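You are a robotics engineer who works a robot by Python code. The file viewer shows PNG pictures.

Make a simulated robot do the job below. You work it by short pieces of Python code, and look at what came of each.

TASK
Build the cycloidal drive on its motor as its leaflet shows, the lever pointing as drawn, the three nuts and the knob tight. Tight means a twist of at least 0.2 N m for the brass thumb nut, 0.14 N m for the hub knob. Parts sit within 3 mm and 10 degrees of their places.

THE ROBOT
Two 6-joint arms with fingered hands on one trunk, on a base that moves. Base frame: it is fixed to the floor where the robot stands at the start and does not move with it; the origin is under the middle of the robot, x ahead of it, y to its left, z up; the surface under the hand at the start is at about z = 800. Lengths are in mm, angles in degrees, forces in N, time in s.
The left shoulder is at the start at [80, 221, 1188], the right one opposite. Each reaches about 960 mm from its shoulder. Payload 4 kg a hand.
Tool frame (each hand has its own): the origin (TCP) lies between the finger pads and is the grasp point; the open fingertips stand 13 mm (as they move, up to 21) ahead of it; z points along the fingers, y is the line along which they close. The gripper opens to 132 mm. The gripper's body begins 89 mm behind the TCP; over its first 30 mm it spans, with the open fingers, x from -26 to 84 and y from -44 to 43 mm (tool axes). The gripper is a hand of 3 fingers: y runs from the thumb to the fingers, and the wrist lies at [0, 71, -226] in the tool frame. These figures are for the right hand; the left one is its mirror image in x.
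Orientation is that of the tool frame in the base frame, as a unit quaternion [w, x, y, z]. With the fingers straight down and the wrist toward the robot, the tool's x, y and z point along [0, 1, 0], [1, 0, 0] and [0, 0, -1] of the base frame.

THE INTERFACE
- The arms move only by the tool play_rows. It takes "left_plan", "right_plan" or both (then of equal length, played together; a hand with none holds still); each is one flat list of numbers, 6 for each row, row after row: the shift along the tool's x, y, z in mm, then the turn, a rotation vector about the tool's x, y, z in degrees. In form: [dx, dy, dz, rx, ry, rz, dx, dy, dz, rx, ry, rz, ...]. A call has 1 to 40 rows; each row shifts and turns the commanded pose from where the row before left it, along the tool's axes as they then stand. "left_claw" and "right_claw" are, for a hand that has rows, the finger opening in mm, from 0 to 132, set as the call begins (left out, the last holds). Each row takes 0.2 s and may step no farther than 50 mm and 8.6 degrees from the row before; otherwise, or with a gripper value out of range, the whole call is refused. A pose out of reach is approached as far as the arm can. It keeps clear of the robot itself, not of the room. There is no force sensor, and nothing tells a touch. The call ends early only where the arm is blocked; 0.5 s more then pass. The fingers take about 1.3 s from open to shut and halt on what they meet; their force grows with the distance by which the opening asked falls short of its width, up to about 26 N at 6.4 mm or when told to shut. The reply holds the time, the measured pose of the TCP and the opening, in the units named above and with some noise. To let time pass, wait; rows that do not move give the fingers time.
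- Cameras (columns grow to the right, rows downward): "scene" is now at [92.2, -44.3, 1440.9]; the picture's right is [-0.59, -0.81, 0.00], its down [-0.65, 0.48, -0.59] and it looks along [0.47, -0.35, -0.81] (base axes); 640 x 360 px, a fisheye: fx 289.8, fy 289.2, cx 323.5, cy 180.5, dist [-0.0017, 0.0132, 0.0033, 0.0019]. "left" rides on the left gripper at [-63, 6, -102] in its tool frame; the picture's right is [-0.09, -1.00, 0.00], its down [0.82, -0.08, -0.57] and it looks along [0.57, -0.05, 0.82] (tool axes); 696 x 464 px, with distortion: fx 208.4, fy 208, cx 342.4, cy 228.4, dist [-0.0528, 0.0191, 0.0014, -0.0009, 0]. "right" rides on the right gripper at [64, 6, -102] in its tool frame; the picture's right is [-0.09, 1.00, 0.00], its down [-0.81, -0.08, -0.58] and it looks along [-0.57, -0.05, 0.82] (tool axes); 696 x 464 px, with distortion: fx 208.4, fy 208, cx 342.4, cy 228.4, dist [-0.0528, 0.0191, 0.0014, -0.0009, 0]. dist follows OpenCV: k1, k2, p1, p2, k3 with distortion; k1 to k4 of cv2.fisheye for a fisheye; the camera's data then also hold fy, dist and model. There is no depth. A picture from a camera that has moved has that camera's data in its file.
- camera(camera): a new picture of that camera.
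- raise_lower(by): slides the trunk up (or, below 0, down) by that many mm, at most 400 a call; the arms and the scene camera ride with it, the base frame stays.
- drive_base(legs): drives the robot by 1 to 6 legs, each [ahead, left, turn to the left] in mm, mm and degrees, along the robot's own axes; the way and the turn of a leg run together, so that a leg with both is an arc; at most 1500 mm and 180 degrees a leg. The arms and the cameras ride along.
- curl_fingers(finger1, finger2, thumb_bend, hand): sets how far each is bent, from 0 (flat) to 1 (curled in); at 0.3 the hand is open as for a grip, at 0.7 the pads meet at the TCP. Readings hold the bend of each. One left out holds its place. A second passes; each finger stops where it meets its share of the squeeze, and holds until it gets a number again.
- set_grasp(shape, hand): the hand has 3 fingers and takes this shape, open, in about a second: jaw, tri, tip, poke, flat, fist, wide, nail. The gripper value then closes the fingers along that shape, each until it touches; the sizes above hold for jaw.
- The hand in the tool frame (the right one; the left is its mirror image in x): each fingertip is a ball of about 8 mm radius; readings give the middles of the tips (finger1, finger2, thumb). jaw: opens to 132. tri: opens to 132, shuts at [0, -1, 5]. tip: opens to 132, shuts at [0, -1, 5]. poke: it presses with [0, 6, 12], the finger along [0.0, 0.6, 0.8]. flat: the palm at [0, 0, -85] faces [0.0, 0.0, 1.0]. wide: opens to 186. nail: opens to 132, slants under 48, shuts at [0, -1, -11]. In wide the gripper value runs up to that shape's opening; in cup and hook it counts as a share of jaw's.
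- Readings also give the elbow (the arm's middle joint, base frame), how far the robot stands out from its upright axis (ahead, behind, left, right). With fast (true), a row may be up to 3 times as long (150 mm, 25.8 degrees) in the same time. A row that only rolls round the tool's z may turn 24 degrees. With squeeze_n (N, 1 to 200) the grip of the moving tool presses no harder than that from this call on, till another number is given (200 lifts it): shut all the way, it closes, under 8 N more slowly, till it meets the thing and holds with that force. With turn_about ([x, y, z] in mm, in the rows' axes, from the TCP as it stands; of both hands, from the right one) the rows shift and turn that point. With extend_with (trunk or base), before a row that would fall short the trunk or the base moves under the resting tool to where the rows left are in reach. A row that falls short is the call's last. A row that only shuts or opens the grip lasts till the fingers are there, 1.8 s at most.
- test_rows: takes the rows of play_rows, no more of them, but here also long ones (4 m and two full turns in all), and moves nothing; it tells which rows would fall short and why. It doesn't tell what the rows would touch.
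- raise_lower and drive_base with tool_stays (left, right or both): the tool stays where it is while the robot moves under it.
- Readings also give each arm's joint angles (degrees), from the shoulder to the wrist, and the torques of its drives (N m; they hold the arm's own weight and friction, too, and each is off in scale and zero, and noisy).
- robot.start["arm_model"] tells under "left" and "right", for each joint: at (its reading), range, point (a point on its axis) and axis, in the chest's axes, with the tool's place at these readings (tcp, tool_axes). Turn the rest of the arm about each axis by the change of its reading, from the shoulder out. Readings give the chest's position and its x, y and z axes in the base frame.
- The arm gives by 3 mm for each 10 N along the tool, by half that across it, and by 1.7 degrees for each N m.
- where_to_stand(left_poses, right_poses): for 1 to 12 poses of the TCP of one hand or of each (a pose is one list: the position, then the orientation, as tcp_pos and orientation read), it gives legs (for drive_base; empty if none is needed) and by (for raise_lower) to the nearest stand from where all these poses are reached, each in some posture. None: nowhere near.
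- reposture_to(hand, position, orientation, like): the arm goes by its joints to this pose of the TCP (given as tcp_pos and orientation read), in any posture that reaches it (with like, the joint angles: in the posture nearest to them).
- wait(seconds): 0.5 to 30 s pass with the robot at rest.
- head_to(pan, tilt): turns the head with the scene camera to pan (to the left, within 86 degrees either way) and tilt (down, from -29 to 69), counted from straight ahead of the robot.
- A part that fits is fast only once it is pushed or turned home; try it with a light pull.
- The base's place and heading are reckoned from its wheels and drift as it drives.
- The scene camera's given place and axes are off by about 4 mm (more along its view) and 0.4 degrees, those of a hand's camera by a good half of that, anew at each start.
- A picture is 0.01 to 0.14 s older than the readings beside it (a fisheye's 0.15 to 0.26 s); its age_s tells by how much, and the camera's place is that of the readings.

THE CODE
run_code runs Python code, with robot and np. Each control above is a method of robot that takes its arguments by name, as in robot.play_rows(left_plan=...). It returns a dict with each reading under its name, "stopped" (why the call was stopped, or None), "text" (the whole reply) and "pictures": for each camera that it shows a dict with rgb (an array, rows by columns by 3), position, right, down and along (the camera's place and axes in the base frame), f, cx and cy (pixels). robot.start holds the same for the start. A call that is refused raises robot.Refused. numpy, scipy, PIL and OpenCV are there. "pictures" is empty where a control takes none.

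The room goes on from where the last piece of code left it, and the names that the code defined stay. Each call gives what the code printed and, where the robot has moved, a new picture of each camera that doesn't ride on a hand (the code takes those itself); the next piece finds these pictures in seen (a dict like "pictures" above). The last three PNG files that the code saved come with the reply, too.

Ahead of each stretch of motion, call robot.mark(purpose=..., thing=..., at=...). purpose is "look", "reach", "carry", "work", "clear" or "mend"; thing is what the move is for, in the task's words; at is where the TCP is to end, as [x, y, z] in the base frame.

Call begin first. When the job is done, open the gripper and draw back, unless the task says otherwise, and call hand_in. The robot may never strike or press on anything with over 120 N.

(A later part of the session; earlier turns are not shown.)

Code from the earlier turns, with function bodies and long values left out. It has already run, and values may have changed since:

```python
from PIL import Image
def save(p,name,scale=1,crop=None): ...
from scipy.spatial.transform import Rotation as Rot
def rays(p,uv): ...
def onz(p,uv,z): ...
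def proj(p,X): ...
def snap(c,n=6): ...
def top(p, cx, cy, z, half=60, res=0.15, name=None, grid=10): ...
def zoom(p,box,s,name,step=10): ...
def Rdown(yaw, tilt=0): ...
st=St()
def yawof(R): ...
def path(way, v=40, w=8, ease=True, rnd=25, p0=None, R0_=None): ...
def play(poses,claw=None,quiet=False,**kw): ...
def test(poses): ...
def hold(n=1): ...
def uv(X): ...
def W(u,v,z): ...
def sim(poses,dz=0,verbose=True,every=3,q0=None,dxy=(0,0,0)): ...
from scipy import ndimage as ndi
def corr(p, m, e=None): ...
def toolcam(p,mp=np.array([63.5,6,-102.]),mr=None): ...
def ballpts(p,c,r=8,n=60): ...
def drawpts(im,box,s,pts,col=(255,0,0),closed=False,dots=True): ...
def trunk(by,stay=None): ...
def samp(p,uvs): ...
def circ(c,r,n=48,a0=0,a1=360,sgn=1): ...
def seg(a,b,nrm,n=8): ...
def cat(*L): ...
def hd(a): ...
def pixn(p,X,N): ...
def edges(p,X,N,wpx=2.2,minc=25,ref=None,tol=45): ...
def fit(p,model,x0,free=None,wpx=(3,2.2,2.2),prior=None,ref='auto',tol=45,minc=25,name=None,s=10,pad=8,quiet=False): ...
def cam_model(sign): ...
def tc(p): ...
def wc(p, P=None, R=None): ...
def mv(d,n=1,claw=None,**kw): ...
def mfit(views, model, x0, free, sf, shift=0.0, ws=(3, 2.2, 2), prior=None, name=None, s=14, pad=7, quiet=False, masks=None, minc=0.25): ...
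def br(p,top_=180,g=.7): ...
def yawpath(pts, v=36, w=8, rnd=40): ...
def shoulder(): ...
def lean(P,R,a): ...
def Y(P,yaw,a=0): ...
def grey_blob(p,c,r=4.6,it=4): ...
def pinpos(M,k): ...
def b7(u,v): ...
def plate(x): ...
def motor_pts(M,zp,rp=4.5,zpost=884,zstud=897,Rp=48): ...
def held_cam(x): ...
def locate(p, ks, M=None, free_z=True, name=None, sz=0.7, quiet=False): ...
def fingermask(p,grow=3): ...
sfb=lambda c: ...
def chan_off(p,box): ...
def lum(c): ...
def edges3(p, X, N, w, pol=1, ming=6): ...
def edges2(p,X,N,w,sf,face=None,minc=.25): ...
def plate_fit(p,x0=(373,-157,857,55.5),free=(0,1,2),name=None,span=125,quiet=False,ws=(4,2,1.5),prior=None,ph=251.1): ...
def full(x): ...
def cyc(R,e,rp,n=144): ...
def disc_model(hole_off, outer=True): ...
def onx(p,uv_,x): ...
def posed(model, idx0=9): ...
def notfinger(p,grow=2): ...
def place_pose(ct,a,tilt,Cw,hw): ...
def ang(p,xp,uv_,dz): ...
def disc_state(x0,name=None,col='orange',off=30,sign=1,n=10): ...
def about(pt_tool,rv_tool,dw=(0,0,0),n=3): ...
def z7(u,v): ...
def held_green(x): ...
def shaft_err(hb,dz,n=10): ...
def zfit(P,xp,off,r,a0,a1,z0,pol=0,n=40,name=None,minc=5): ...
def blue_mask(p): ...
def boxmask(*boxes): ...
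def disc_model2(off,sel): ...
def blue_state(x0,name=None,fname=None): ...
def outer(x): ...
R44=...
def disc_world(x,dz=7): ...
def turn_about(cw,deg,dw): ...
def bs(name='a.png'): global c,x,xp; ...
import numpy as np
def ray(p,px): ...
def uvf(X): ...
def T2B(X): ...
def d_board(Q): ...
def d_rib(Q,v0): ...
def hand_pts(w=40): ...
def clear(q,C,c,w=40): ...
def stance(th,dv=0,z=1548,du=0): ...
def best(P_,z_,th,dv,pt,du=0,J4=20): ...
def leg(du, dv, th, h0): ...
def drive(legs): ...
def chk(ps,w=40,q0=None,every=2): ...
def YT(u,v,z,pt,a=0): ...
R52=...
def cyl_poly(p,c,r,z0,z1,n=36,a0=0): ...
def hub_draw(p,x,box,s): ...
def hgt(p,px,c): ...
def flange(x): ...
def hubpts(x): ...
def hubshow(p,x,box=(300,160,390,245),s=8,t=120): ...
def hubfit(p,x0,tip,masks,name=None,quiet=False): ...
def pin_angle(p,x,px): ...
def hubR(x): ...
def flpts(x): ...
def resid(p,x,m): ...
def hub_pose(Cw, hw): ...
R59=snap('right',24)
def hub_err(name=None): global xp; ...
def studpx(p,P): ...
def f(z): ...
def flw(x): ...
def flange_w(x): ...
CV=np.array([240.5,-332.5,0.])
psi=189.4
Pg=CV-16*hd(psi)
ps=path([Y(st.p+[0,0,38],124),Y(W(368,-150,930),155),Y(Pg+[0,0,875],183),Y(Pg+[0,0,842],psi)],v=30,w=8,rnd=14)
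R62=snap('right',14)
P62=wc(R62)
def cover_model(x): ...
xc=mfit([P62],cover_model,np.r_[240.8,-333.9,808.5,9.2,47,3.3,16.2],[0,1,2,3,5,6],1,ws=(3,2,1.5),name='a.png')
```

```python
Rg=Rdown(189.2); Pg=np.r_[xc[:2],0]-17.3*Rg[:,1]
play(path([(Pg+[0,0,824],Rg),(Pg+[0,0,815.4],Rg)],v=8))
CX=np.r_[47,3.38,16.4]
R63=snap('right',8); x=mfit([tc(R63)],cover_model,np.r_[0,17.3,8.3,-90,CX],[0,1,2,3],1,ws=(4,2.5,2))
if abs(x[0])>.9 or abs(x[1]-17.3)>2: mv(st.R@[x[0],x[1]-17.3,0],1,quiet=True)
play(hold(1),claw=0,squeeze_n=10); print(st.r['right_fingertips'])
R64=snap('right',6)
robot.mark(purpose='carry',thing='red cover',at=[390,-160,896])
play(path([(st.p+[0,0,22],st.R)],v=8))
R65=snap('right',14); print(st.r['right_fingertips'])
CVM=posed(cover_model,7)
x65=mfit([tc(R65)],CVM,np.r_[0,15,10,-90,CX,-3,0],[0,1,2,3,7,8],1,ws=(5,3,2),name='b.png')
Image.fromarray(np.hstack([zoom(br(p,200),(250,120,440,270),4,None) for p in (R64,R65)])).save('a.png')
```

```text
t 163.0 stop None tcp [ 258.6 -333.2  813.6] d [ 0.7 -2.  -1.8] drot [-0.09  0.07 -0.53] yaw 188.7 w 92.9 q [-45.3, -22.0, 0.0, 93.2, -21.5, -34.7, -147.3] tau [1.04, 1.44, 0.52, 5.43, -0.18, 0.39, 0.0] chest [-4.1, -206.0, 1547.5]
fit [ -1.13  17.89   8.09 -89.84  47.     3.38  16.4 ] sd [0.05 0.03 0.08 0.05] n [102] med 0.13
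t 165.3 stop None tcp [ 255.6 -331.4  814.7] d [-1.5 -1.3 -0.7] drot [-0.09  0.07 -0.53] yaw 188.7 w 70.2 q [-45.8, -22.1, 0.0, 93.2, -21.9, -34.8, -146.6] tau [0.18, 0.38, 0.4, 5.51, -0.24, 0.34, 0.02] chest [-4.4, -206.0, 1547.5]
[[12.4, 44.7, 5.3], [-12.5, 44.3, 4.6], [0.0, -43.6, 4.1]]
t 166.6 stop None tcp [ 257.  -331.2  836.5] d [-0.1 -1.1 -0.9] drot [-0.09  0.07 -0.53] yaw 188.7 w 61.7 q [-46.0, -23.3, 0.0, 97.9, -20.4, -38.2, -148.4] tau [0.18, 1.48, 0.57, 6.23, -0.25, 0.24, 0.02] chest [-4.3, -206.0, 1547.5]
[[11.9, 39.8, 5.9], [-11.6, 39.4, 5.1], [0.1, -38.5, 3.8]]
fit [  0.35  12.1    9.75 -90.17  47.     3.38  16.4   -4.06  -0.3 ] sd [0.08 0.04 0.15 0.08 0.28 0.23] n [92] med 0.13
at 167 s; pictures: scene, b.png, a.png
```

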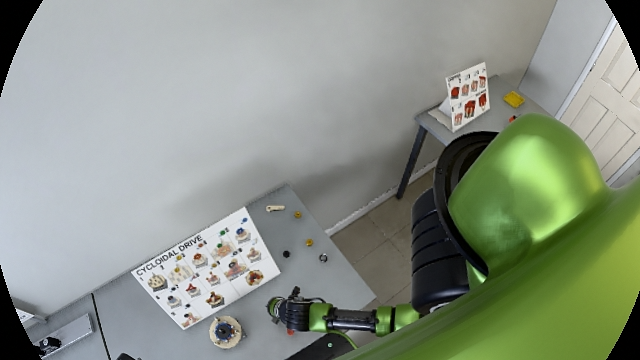

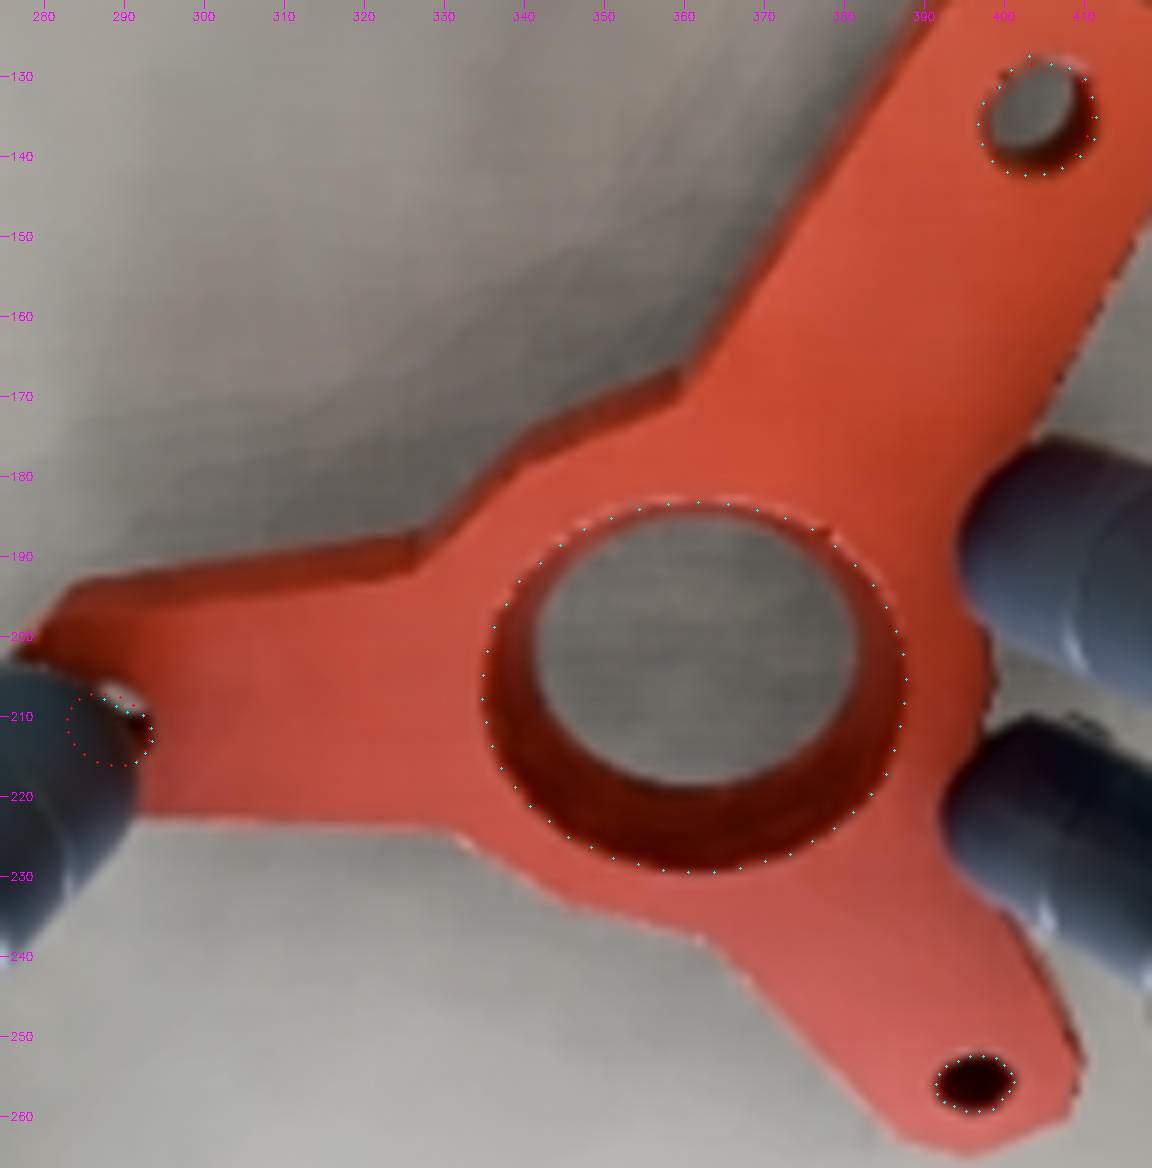

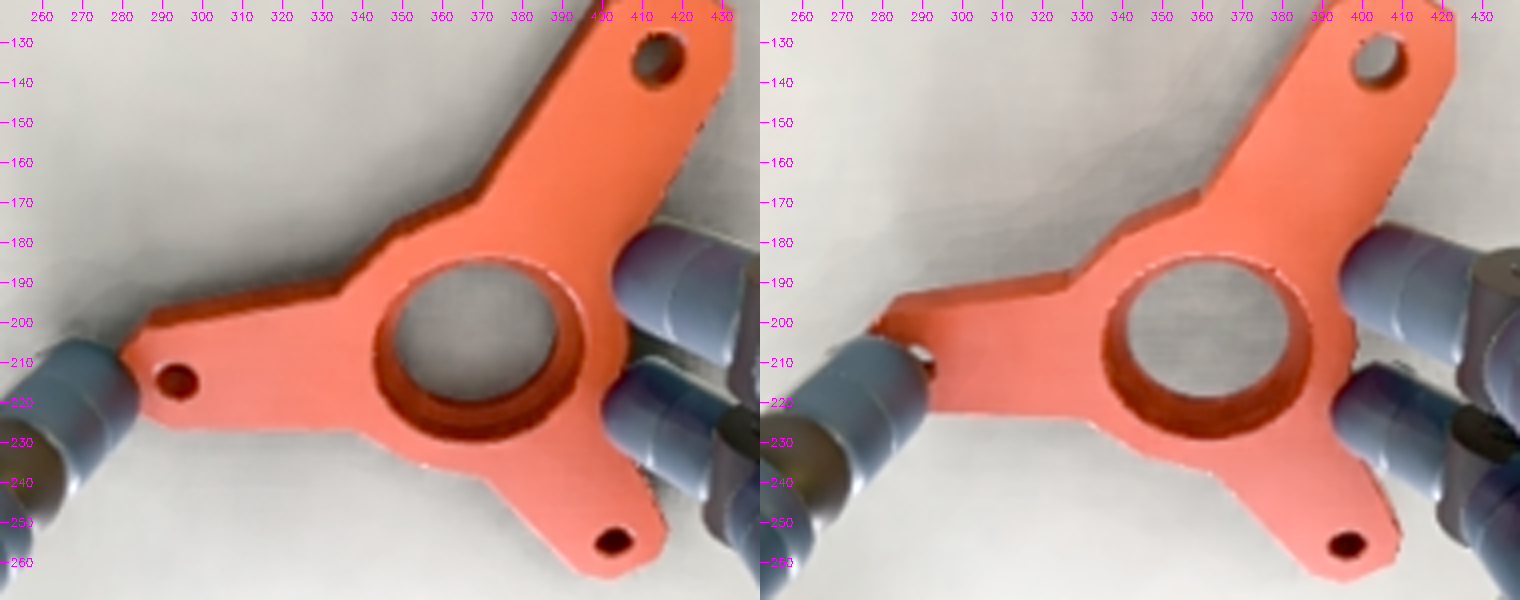

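```python
xp=st.xp.copy()
T,Rr=place_pose(x65[:3],x65[3],x65[7:9],xp[:3]+[0,0,39.4+7.3+4],341.6); print(T,yawof(Rr))
ps=path([Y(W(350,-225,890),184),Y(W(385,-140,938),172),(T+[0,0,26]+W(0,-25,0),Rr),(T+[0,0,25],Rr),(T,Rr)],v=30,w=7,rnd=12)
print([uv(p[0]).tolist() for p in ps])
w,_=sim(ps,verbose=False); t=test(ps); print(w,t[:30])
def cov_state(name='a.png',n=14):
    global x,xp
    p=snap('right',n); P=wc(p); st.last=p
    x=mfit([tc(p)],CVM,x,[0,1,2,3,7,8],0,ws=(2.5,1.5),masks=[boxmask((270,200,300,230))],quiet=True,name='c.png')
    return p,P
if w<1 and 'every row' in t:
    play(ps,squeeze_n=7); print(st.r['right_fingertips'])
    R66=snap('right',16); P66=wc(R66); zoom(br(R66,230,.9),(250,95,460,290),6,'a.png')
```

```text
[ 384.52 -158.04  917.58] 161.4382606922506
[[347.0, -232.0, 852.0], [349.0, -226.0, 881.0], [357.0, -208.0, 899.0], [367.0, -184.0, 913.0], [377.0, -160.0, 927.0], [387.0, -135.0, 938.0], [397.0, -107.0, 940.0], [407.0, -79.0, 942.0], [414.0, -51.0, 943.0], [415.0, -32.0, 932.0], [415.0, -31.0, 918.0]]
1.0232366194298572e-09 every row is in reach
right fi
t 169.2 stop None tcp [ 386.  -160.7  916.2] d [ 1.5 -2.7 -1.4] drot [-0.19 -0.07 -0.42] yaw 161.0 w 61.9 q [-63.5, 7.8, 0.0, 81.1, -41.6, -72.2, -108.2] tau [0.27, 11.2, 0.41, 6.09, -0.56, 0.12, 0.02] chest [-2.2, -204.4, 1548.8]
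[[11.8, 40.1, 6.2], [-11.6, 39.4, 5.1], [0.1, -38.5, 3.8]]
at 169 s; pictures: scene, a.png
```

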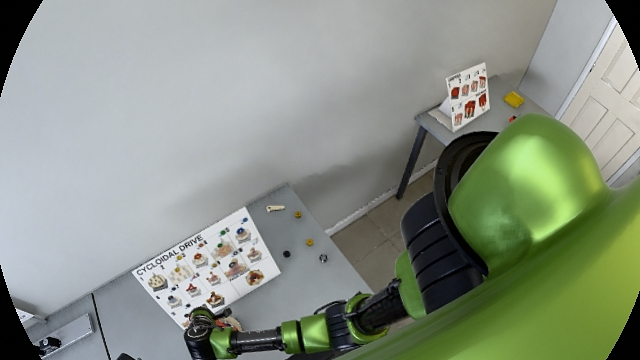

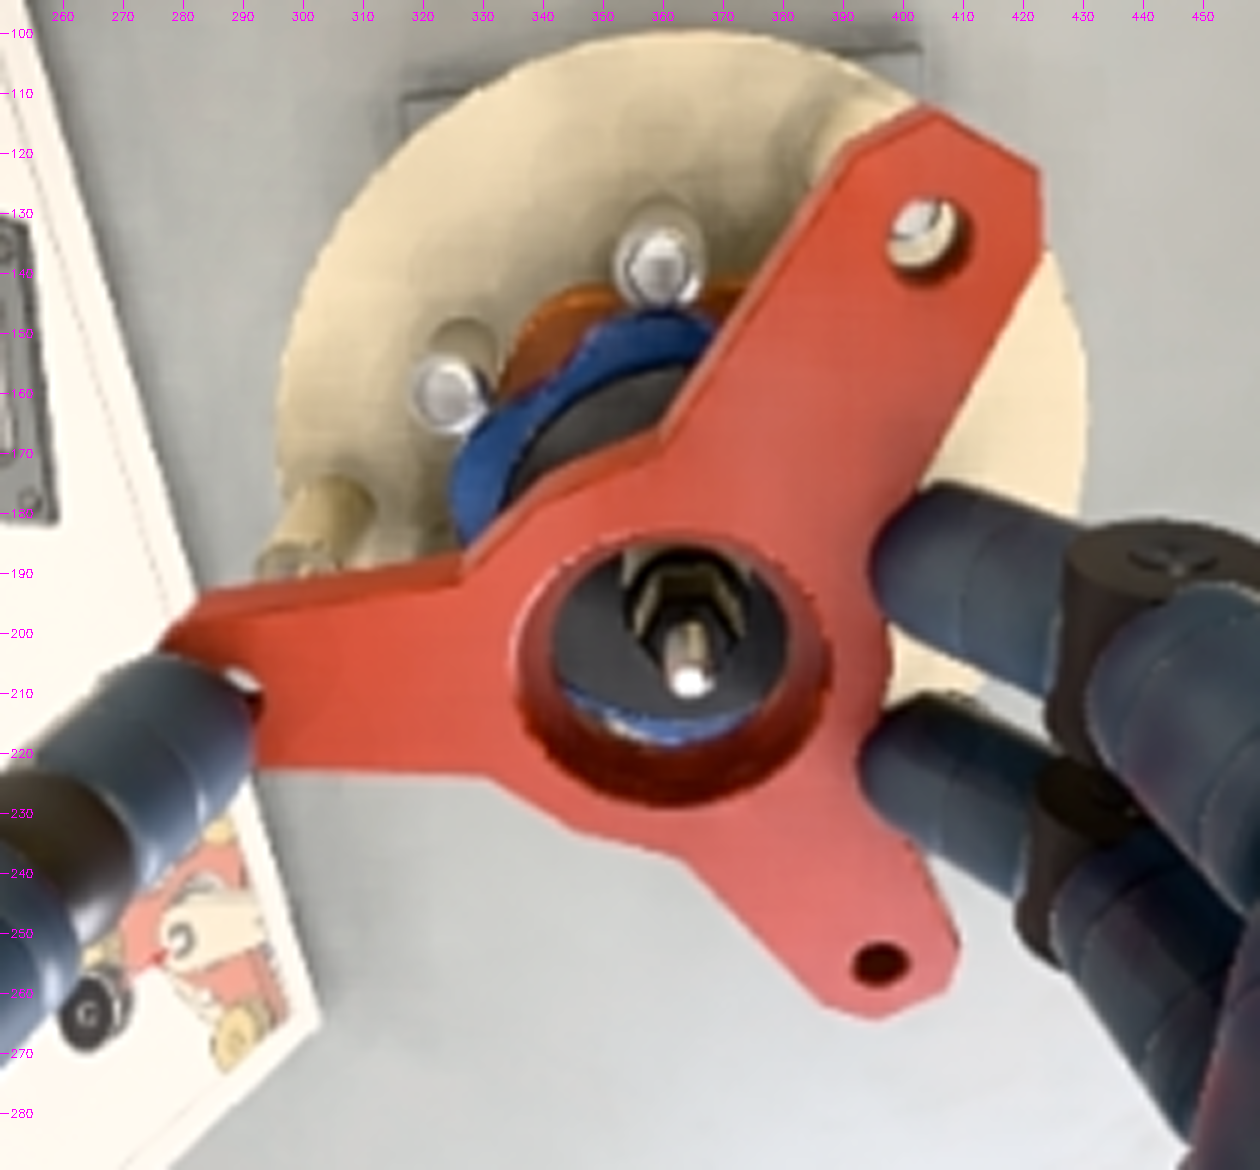

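```python
def plate_fit2(P,x0,mask,name=None,quiet=True):
    d=P['position'][:2]-np.array(x0[:2]); a=np.degrees(np.arctan2(d[1],d[0]))
    return mfit([P],lambda x:circ(x[:3],x[3],200,a-135,a+135),x0,[0,1,2],1,ws=(4,2,1.5),name=name,s=7,minc=8,masks=[mask],quiet=quiet)
def redmask(p,grow=3):
    c=p['rgb'].astype(float); m=(c[...,0]>1.55*c[...,1]+5); m|=(c[...,2]>c[...,0]*1.12+2); m=ndi.binary_opening(m,iterations=1); m=ndi.binary_dilation(m,iterations=grow)
    return lambda u: ~m[np.clip(np.round(u[:,1]).astype(int),0,463),np.clip(np.round(u[:,0]).astype(int),0,695)]
STH=341.6
def cov_state(name='a.png',n=14,p=None):
    global x,xp
    p=p or snap('right',n); P=wc(p); st.last=p
    x=mfit([tc(p)],CVM,x,[0,1,2,3,7,8],0,ws=(2.5,1.5),masks=[boxmask((270,200,300,230))],quiet=True,name='c.png')
    rm=redmask(p); xp=plate_fit2(P,xp,lambda u:rm(u)&(u[:,1]<205)&~((u[:,0]<312)&(u[:,1]>172)),name='b.png')
    Rd=Rot.from_rotvec(np.radians([x[7],x[8],0])).as_matrix(); E=[]
    for k in range(3):
        h=st.p+st.R@(x[:3]+Rd@(47*hd(x[3]+120*k)+[0,0,7.3])); s_=min([xp[:3]+47*hd(STH+120*j)+[0,0,39.4] for j in range(3)],key=lambda s:np.linalg.norm(s-h)); E.append(h-s_)
    E=np.array(E); print('in hand',x[[0,1,2,3,7,8]].round(2),'plate',xp[:3].round(2)); print('hole bottoms - stud tops',E.round(2).tolist(),'mean',E.mean(0).round(2))
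    box=(388,118,420,150); im=zoom(br(p,240,1),box,24,None,step=5); drawpts(im,np.array(box),24,proj(P,circ(xp[:3]+47*hd(STH+240)+[0,0,39.4],2.7,24)[0]),(0,255,0)); drawpts(im,np.array(box),24,proj(tc(p),(circ(47*hd(x[3]+120)+[0,0,7.3],3.38,24)[0])@Rd.T+x[:3]),(0,0,255))
    im2=zoom(br(p,230,.9),(260,100,440,280),4,None); H=max(im.shape[0],im2.shape[0]); Image.fromarray(np.hstack([np.pad(i,((0,H-i.shape[0]),(0,0),(0,0))) for i in (im,im2)])).save(name)
    return E
x=x65.copy(); E=cov_state(p=R66)
```

```text
in hand [  0.2   12.38  10.61 -89.85  -3.36  -0.68] plate [ 372.82 -155.14  854.49]
hole bottoms - stud tops [[0.63, 0.32, 5.5], [0.55, 0.75, 4.37], [0.97, 0.61, 4.92]] mean [0.72 0.56 4.93]
at 169 s; pictures: c.png, b.png, a.png
```

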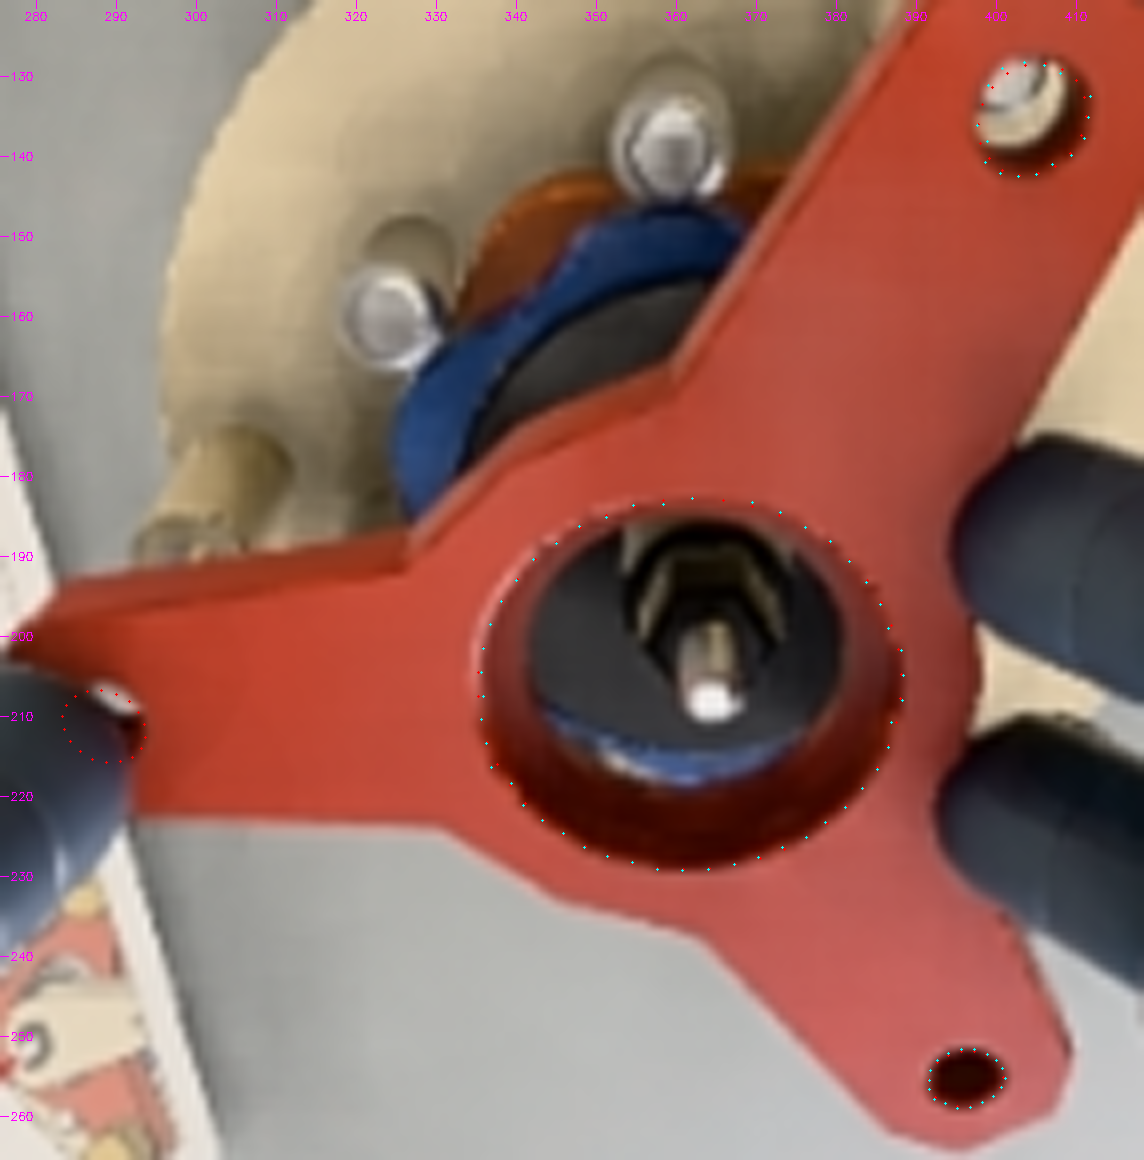

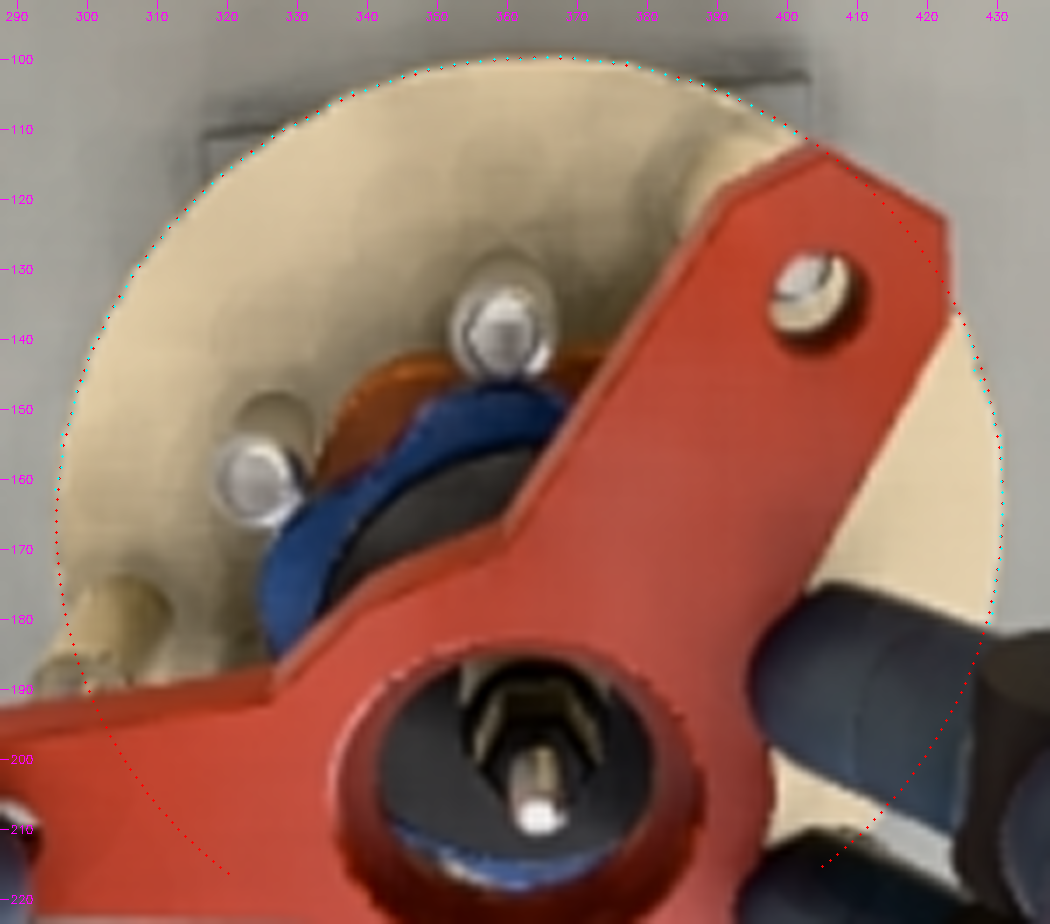

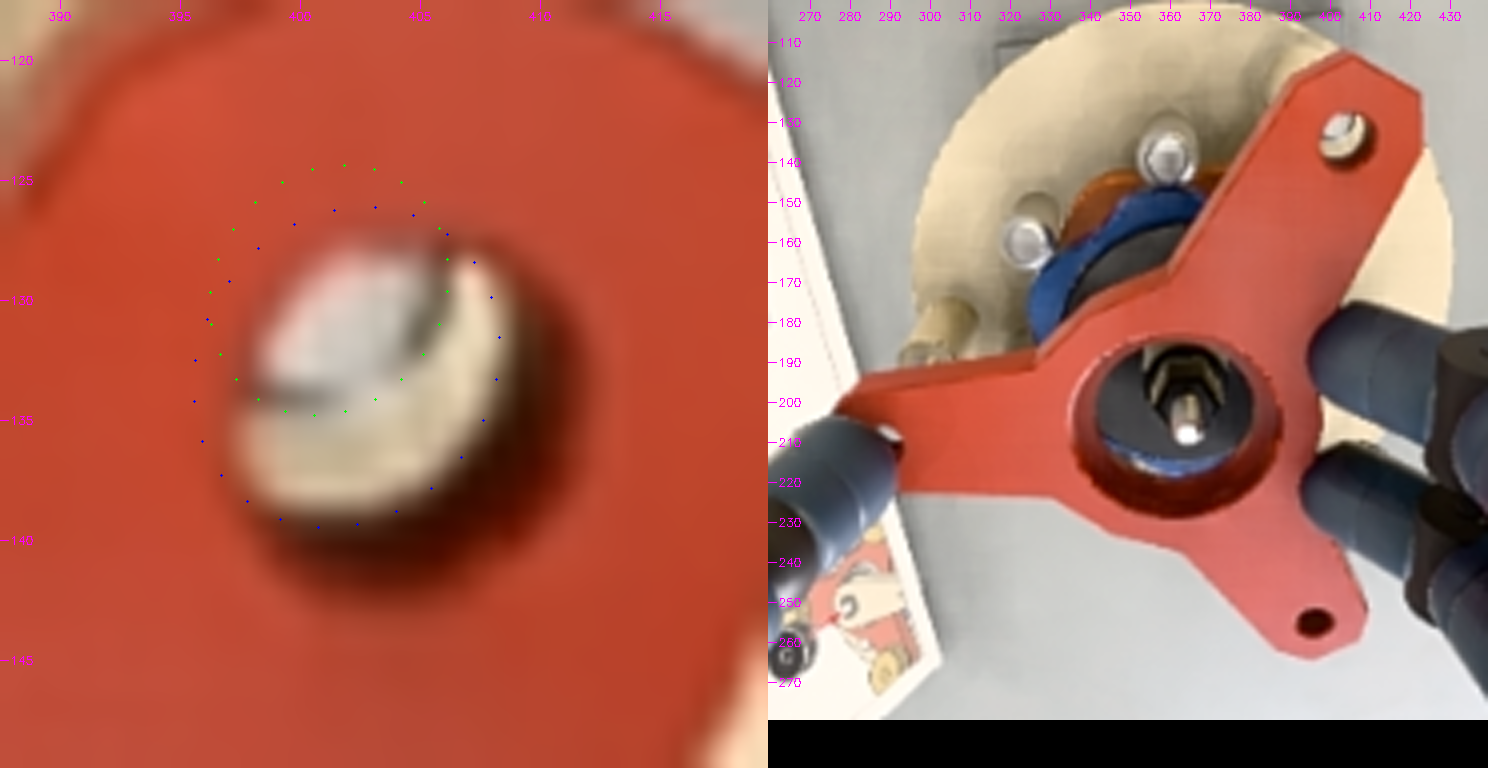

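```python
m=E.mean(0); mv([-m[0],-m[1],-3.3],2); E=cov_state('a.png'); m=E.mean(0)
if np.hypot(m[0],m[1])>.35:
    mv([-m[0],-m[1],0],1); E=cov_state('a.png'); m=E.mean(0)
if np.hypot(m[0],m[1])<.45:
    mv([0,0,-m[2]-3],3); E=cov_state('a.png'); print(st.r['right_fingertips'])
```

```text
t 169.9 stop None tcp [ 386.6 -160.1  912.4] d [ 2.8 -1.5 -1.9] drot [-0.03 -0.1  -0.33] yaw 161.1 w 61.9 q [-63.5, 7.7, 0.0, 80.7, -41.7, -71.7, -107.8] tau [0.53, 12.06, 0.49, 6.08, -0.59, 0.17, 0.01] chest [-2.1, -204.2, 1548.8]
in hand [  0.27  12.37  10.53 -89.82  -3.23  -0.76] plate [ 372.59 -155.48  854.38]
hole bottoms - stud tops [[0.14, 0.03, 2.51], [0.06, 0.49, 1.16], [0.51, 0.34, 1.82]] mean [0.24 0.29 1.83]
t 170.7 stop None tcp [ 384.6 -162.   912.3] d [ 1.  -3.1 -2. ] drot [-0.03 -0.1  -0.33] yaw 161.1 w 61.9 q [-63.5, 7.6, 0.0, 80.7, -41.8, -71.6, -107.7] tau [0.71, 11.33, 0.4, 6.3, -0.52, 0.06, 0.0] chest [-2.0, -204.1, 1548.8]
in hand [  0.21  12.39  10.69 -89.81  -3.3   -0.9 ] plate [ 372.86 -155.18  854.76]
hole bottoms - stud tops [[-0.36, -0.48, 1.91], [-0.45, -0.01, 0.55], [-0.0, -0.17, 1.41]] mean [-0.27 -0.22  1.29]
t 171.7 stop None tcp [ 384.6 -161.2  908.3] d [ 1.  -2.3 -1.7] drot [-0.19 -0.07 -0.33] yaw 161.1 w 62.0 q [-63.6, 7.6, 0.0, 79.9, -42.0, -71.0, -107.1] tau [0.85, 9.38, 0.53, 5.11, -0.35, -0.36, -0.14] chest [-1.6, -204.7, 1548.5]
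in hand [ -0.02  12.24  10.84 -89.68  -3.24  -1.02] plate [ 373.03 -155.67  855.18]
hole bottoms - stud tops [[-0.33, 0.09, -2.9], [-0.44, 0.74, -4.42], [0.17, 0.53, -3.39]] mean [-0.2   0.45 -3.57]
[[11.8, 40.1, 6.2], [-11.6, 39.4, 5.1], [0.1, -38.5, 3.8]]
at 172 s; pictures: scene, c.png, b.png, a.png
```

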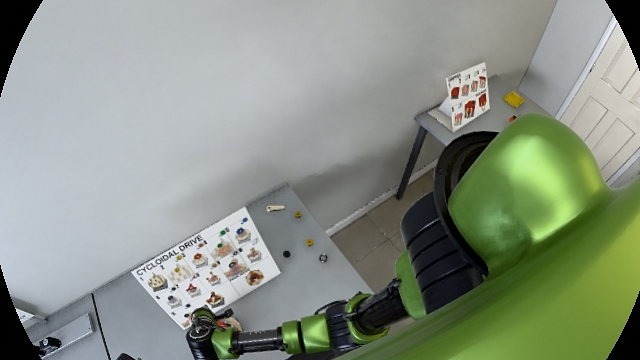

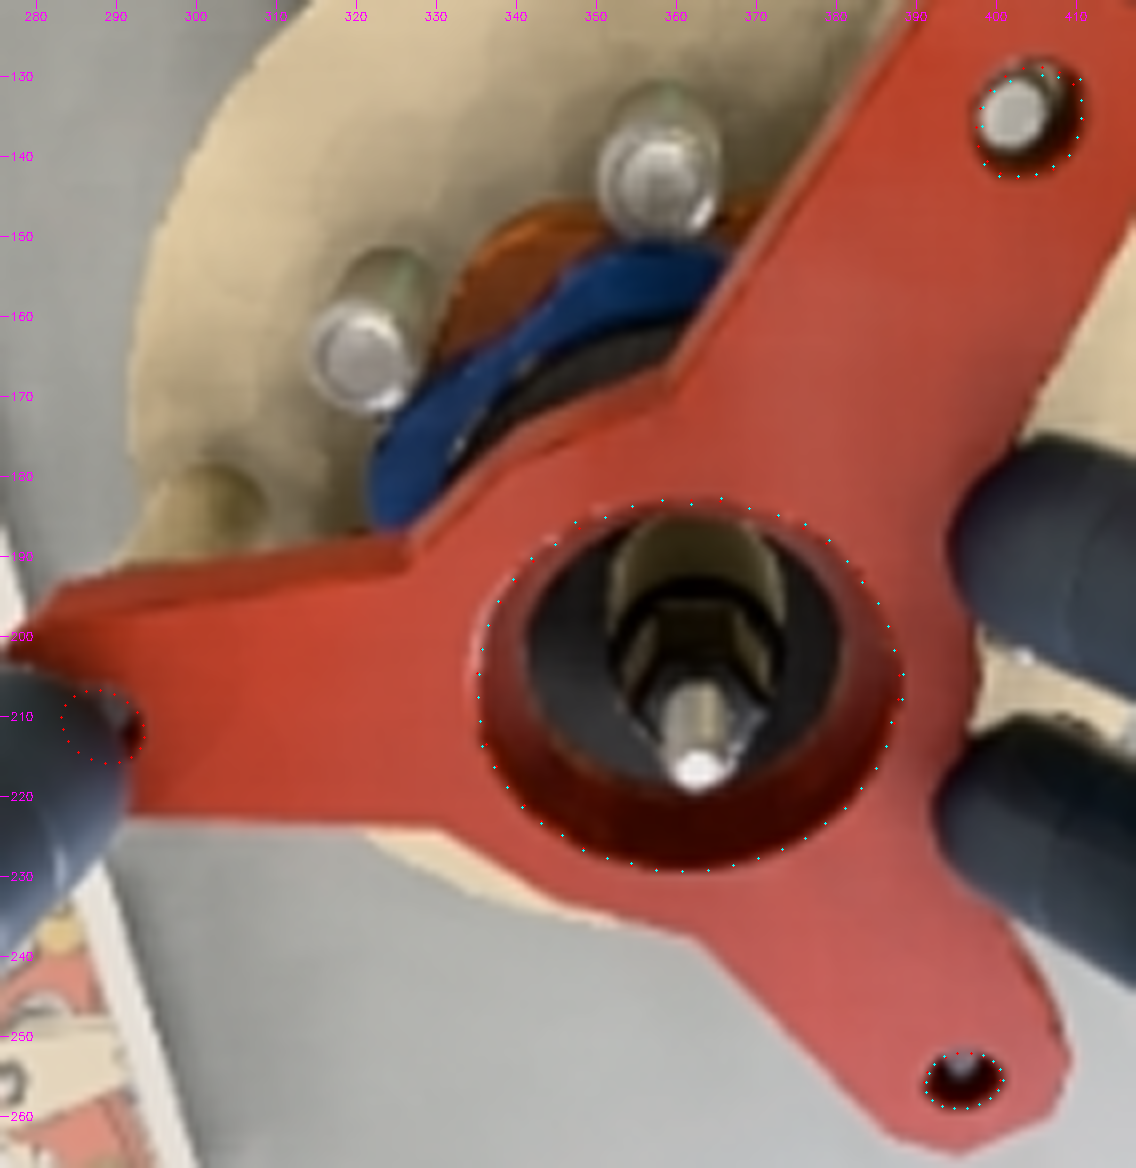

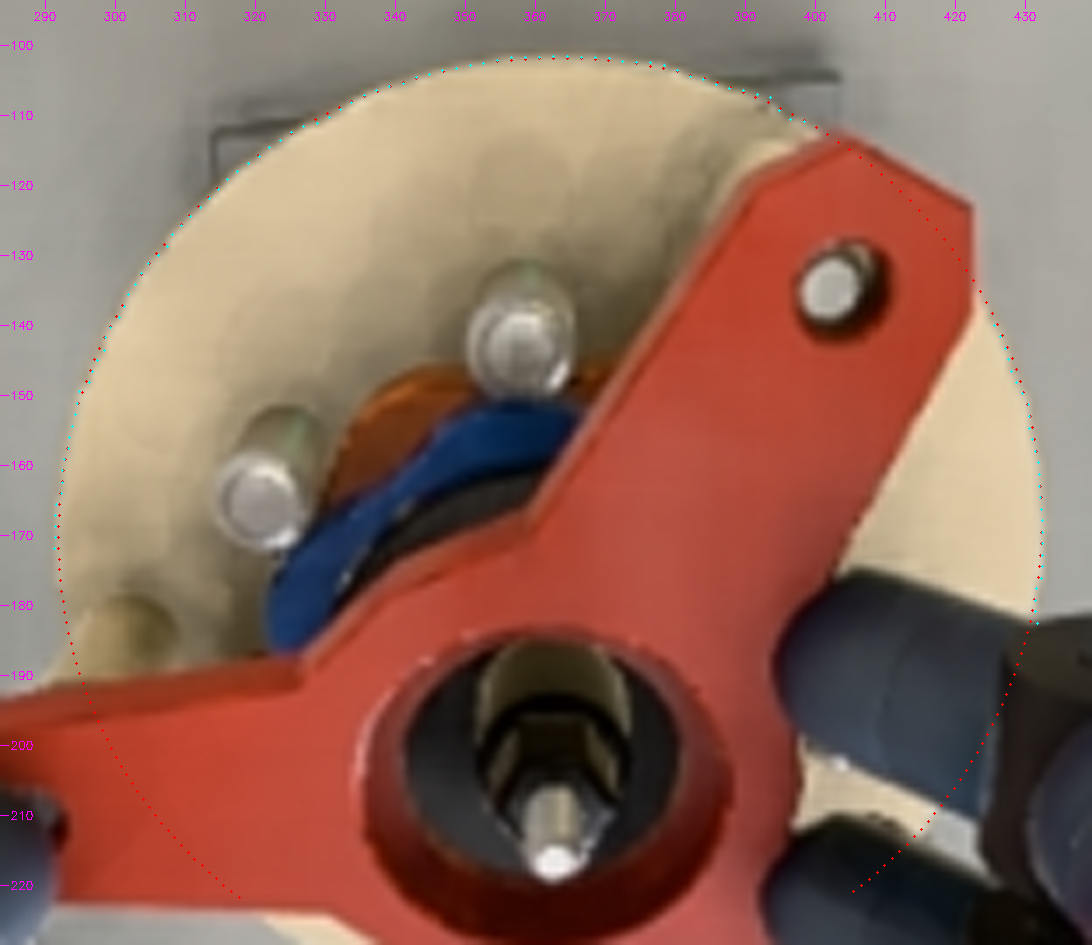

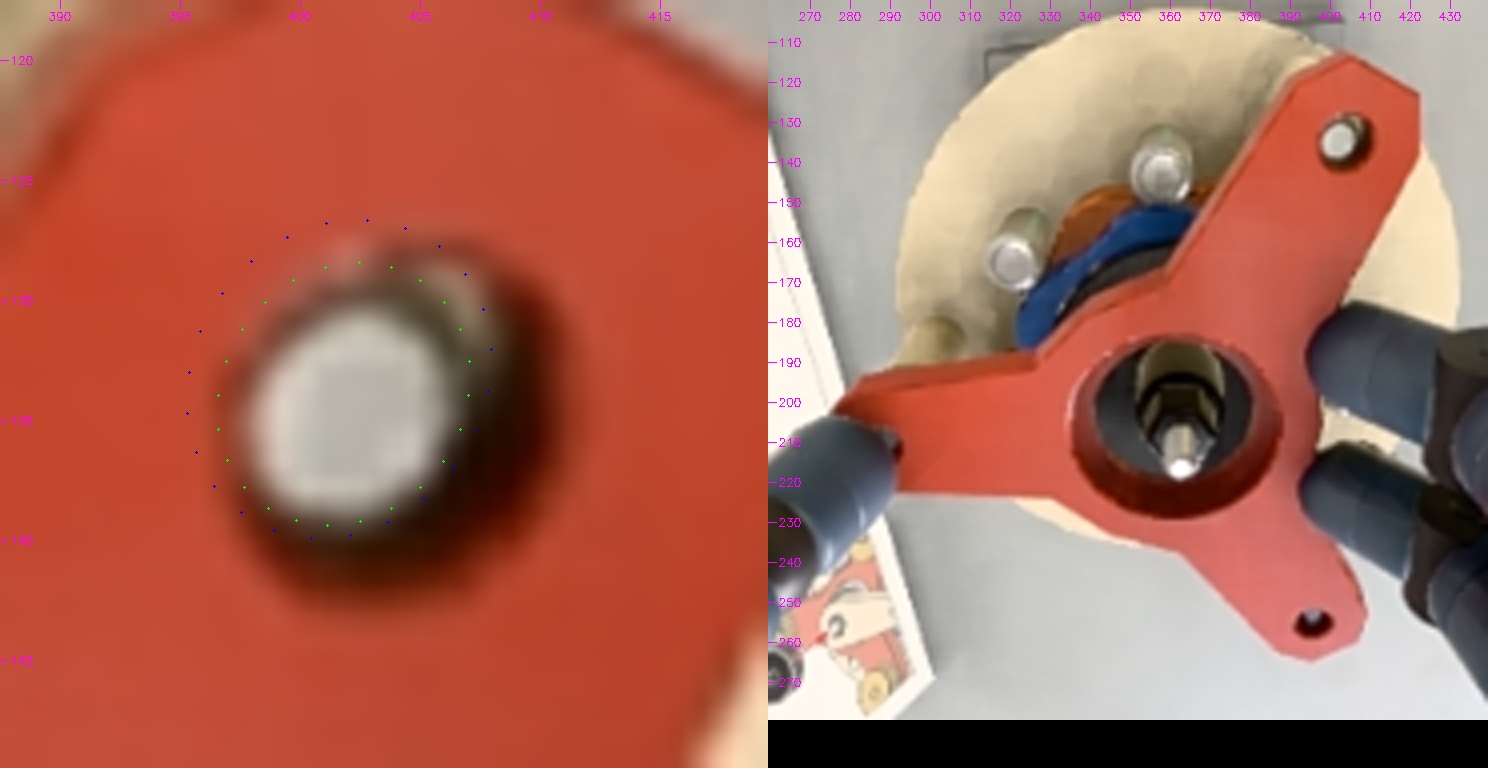

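```python
mv([0.15,-0.45,-4.0],3); print(st.r['right_fingertips'])
robot.mark(purpose='clear',thing='red cover',at=(st.p+[0,0,35]).tolist())
play([(st.p+[0,0,0.5],st.R)],claw=82)
R67=snap('right',16); P67=wc(R67); zoom(br(R67,230,.9),(250,95,460,290),6,'a.png')
rm=redmask(R67); xp=plate_fit2(P67,xp,lambda u:rm(u)&(u[:,1]<205)&~((u[:,0]<312)&(u[:,1]>172)))
xw=mfit([P67],CVM,np.r_[xp[:3]+[0,0,32],STH,CX,0,0],[0,1,2,3,7,8],1,ws=(4,2.5,1.5),masks=[lambda u:np.hypot(u[:,0]-361,u[:,1]-200)<35 if False else np.ones(len(u),bool)],name='b.png'); print(xw[:3]-xp[:3])
```

```text
t 172.5 stop None tcp [ 384.8 -161.1  905.2] d [ 1.1 -1.8 -0.8] drot [-0.1   0.   -0.08] yaw 161.4 w 62.0 q [-63.6, 7.7, 0.0, 79.3, -42.1, -70.6, -106.8] tau [0.88, 9.28, 0.35, 4.72, -0.42, -0.58, -0.2] chest [-1.7, -204.6, 1548.6]
[[11.8, 40.1, 6.2], [-11.6, 39.4, 5.1], [0.1, -38.5, 3.8]]
t 173.6 stop None tcp [ 384.  -161.5  904.1] d [ 0.3 -2.2 -2.4] drot [-0.07  0.16 -0.33] yaw 161.1 w 82.4 q [-63.6, 7.6, 0.0, 79.3, -42.1, -70.7, -106.7] tau [1.25, 11.25, 0.5, 6.43, -0.47, 0.01, -0.05] chest [-2.1, -205.0, 1548.6]
fit [ 373.78 -155.76  888.05  341.7    47.      3.38   16.4    -0.53   -1.5 ] sd [0.04 0.11 0.23 0.11 0.31 0.36] n [77] med 0.28
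[-0.23 -0.53 33.25]
at 174 s; pictures: scene, a.png, b.png
```

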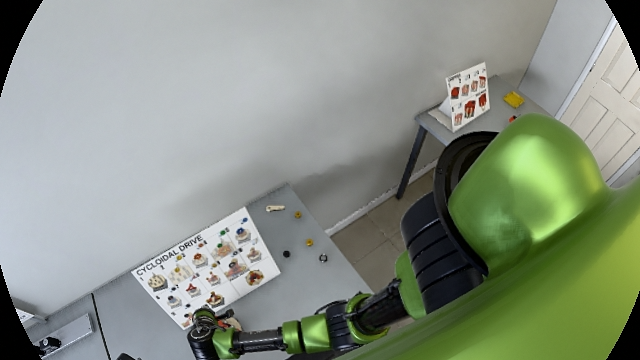

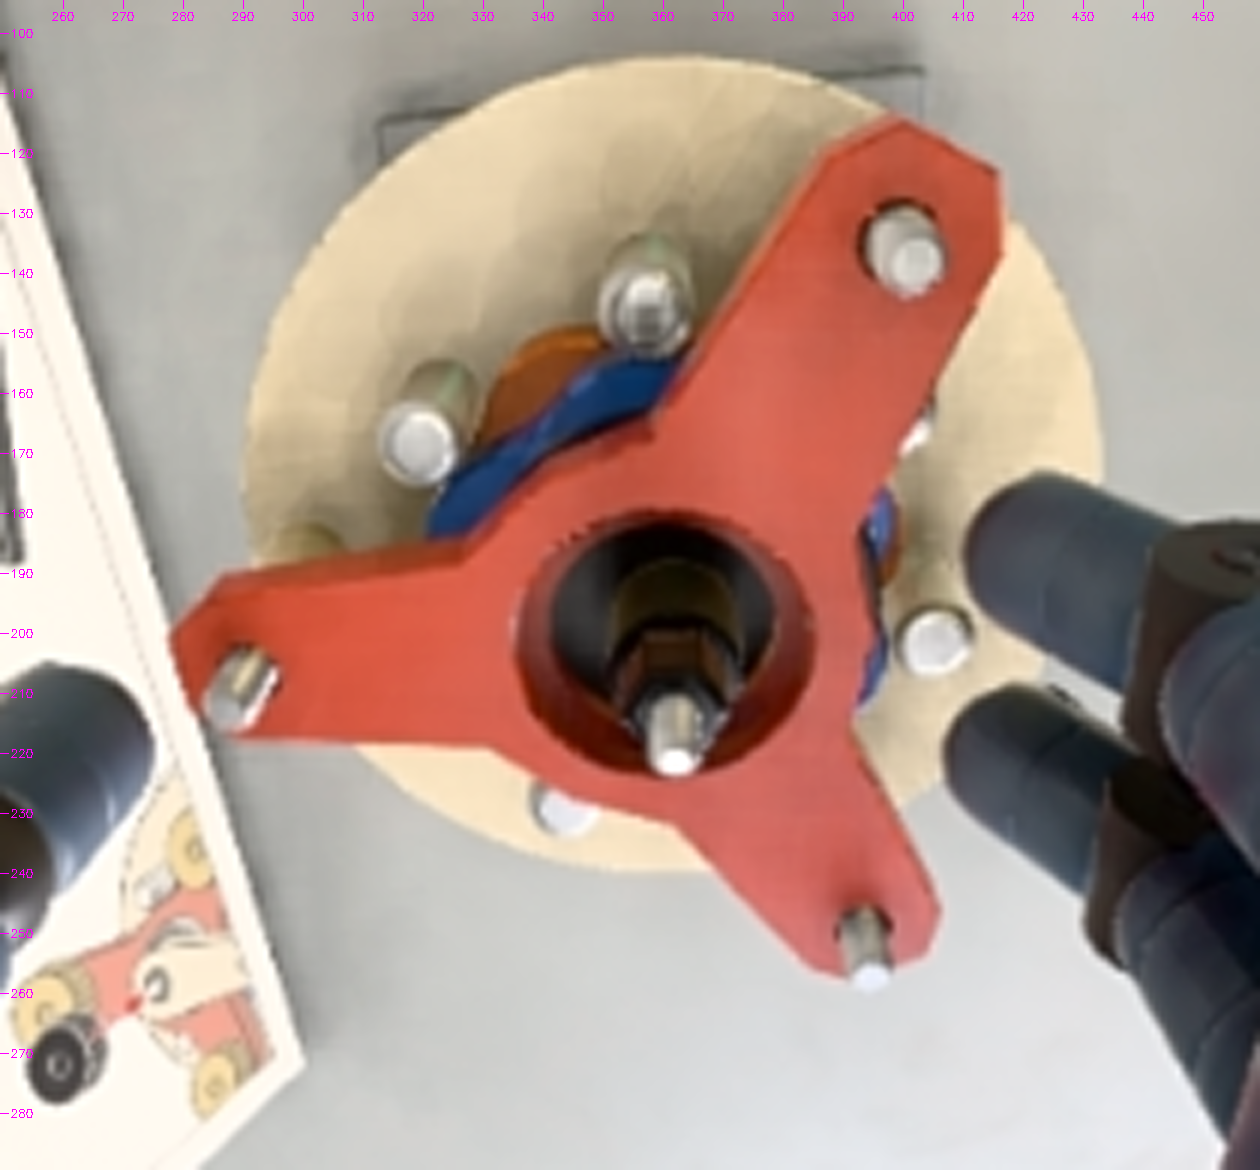

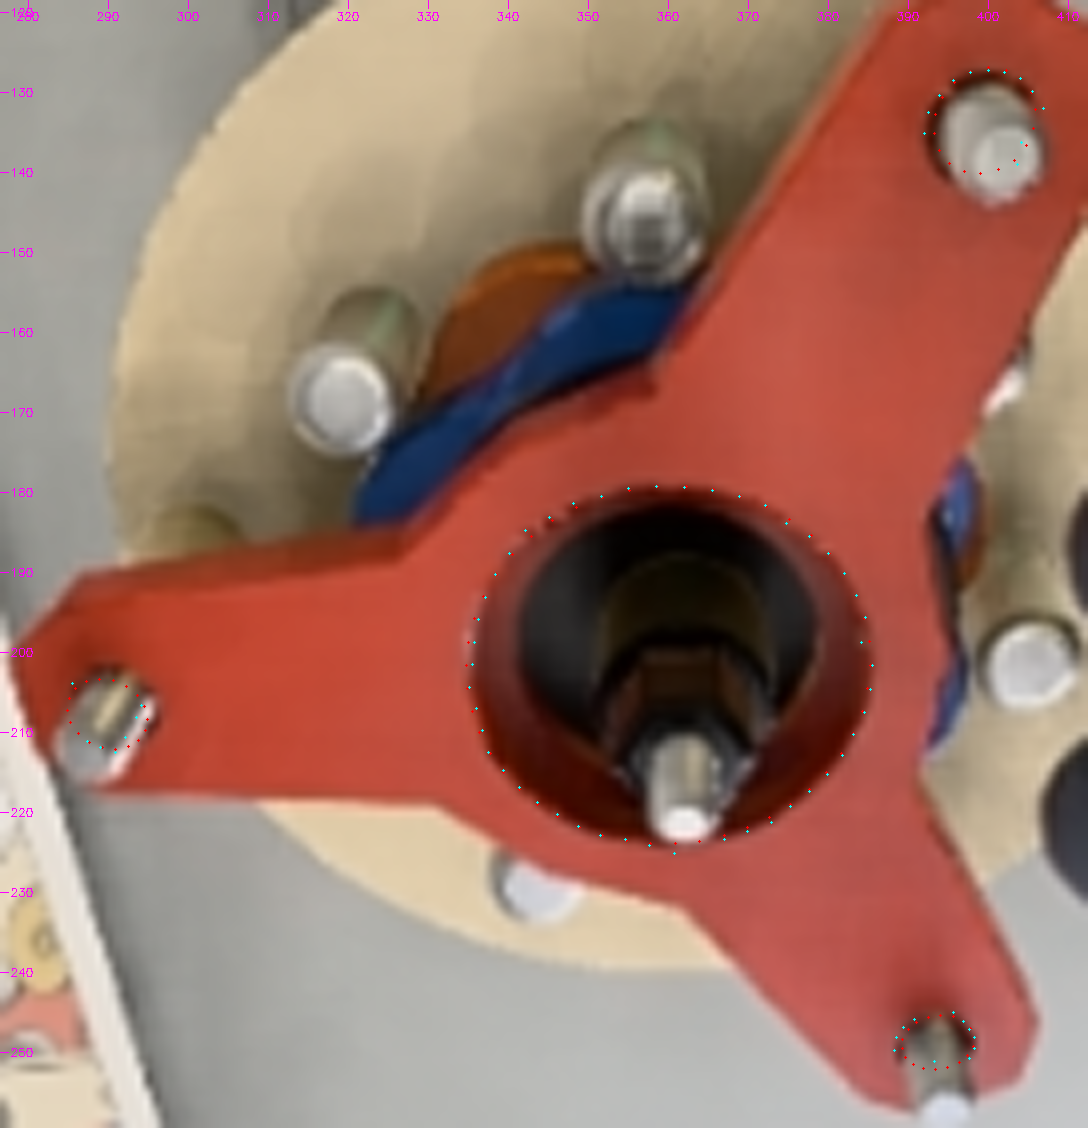

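```python
for hp,tp in (((290.3,206.3),(288,212.7)),((393.3,248.5),(394.7,257)),((399.5,133.5),(402.3,138))):
    Xh=onz(P67,hp,xw[2]); Xt=onz(P67,tp,xp[2]+39.4); print((Xh-xp[:3]).round(1),(Xt-xp[:3]).round(1),hgt(P67,tp,Xh))
print('hub tip',(onz(P67,(362,221.3),xp[2]+51.2)-xp[:3]).round(2))
def onx(p,px,x_):
    c=tc(p); d=rays(c,px)[0]; o=c['position']; return (o+d*(x_-o[0])/d[0]).round(1)
for nm,p,pts in (('w33',R52,dict(ball=((381.5,191),12),dip=((419,188.7),21.5),pip=((472,221.5),23),tball=((299,215.5),0),tdip=((277,234),0),tpip=((212,263),11))),('w10',R59,dict(ball=((355,194.5),12),dip=((389.7,188.7),21.5),tball=((323.5,214),0),tdip=((297,237),0)))):
    print(nm,{k:onx(p,v[0],v[1]).tolist() for k,v in pts.items()})
zoom(br(R52,230,.8),(170,165,520,320),4,'a.png')
ims=[zoom(br(R44,230,1),(265,220,315,265),12,None,step=5),zoom(br(R44,230,1),(305,95,362,155),9,None,step=5),zoom(br(R44,230,1),(162,195,220,245),10,None,step=5)]
H=max(i.shape[0] for i in ims); Image.fromarray(np.hstack([np.pad(i,((0,H-i.shape[0]),(0,0),(0,0))) for i in ims])).save('b.png')
zoom(br(R52,230,1),(15,160,95,210),14,'c.png',step=5)
```

```text
[ 44.3 -15.7  33.3] [ 44.8 -14.5  39.4] (np.float64(895.8), -0.7)
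[-9.6 44.4 33.3] [-9.  47.4 39.4] (np.float64(897.3), 0.2)
[-35.2 -32.1  33.3] [-35.4 -30.9  39.4] (np.float64(898.4), 0.3)
hub tip [-0.5   2.23 51.2 ]
w33 {'ball': [12.0, 24.1, 7.4], 'dip': [21.5, 38.4, -13.1], 'pip': [23.0, 46.8, -44.6], 'tball': [0.0, -26.7, 7.6], 'tdip': [0.0, -36.0, -10.6], 'tpip': [11.0, -51.6, -43.0]}
w10 {'ball': [12.0, 8.8, 5.7], 'dip': [21.5, 25.2, -10.6], 'tball': [0.0, -11.3, 7.0], 'tdip': [0.0, -23.9, -14.8]}
at 174 s; pictures: a.png, b.png, c.png
```

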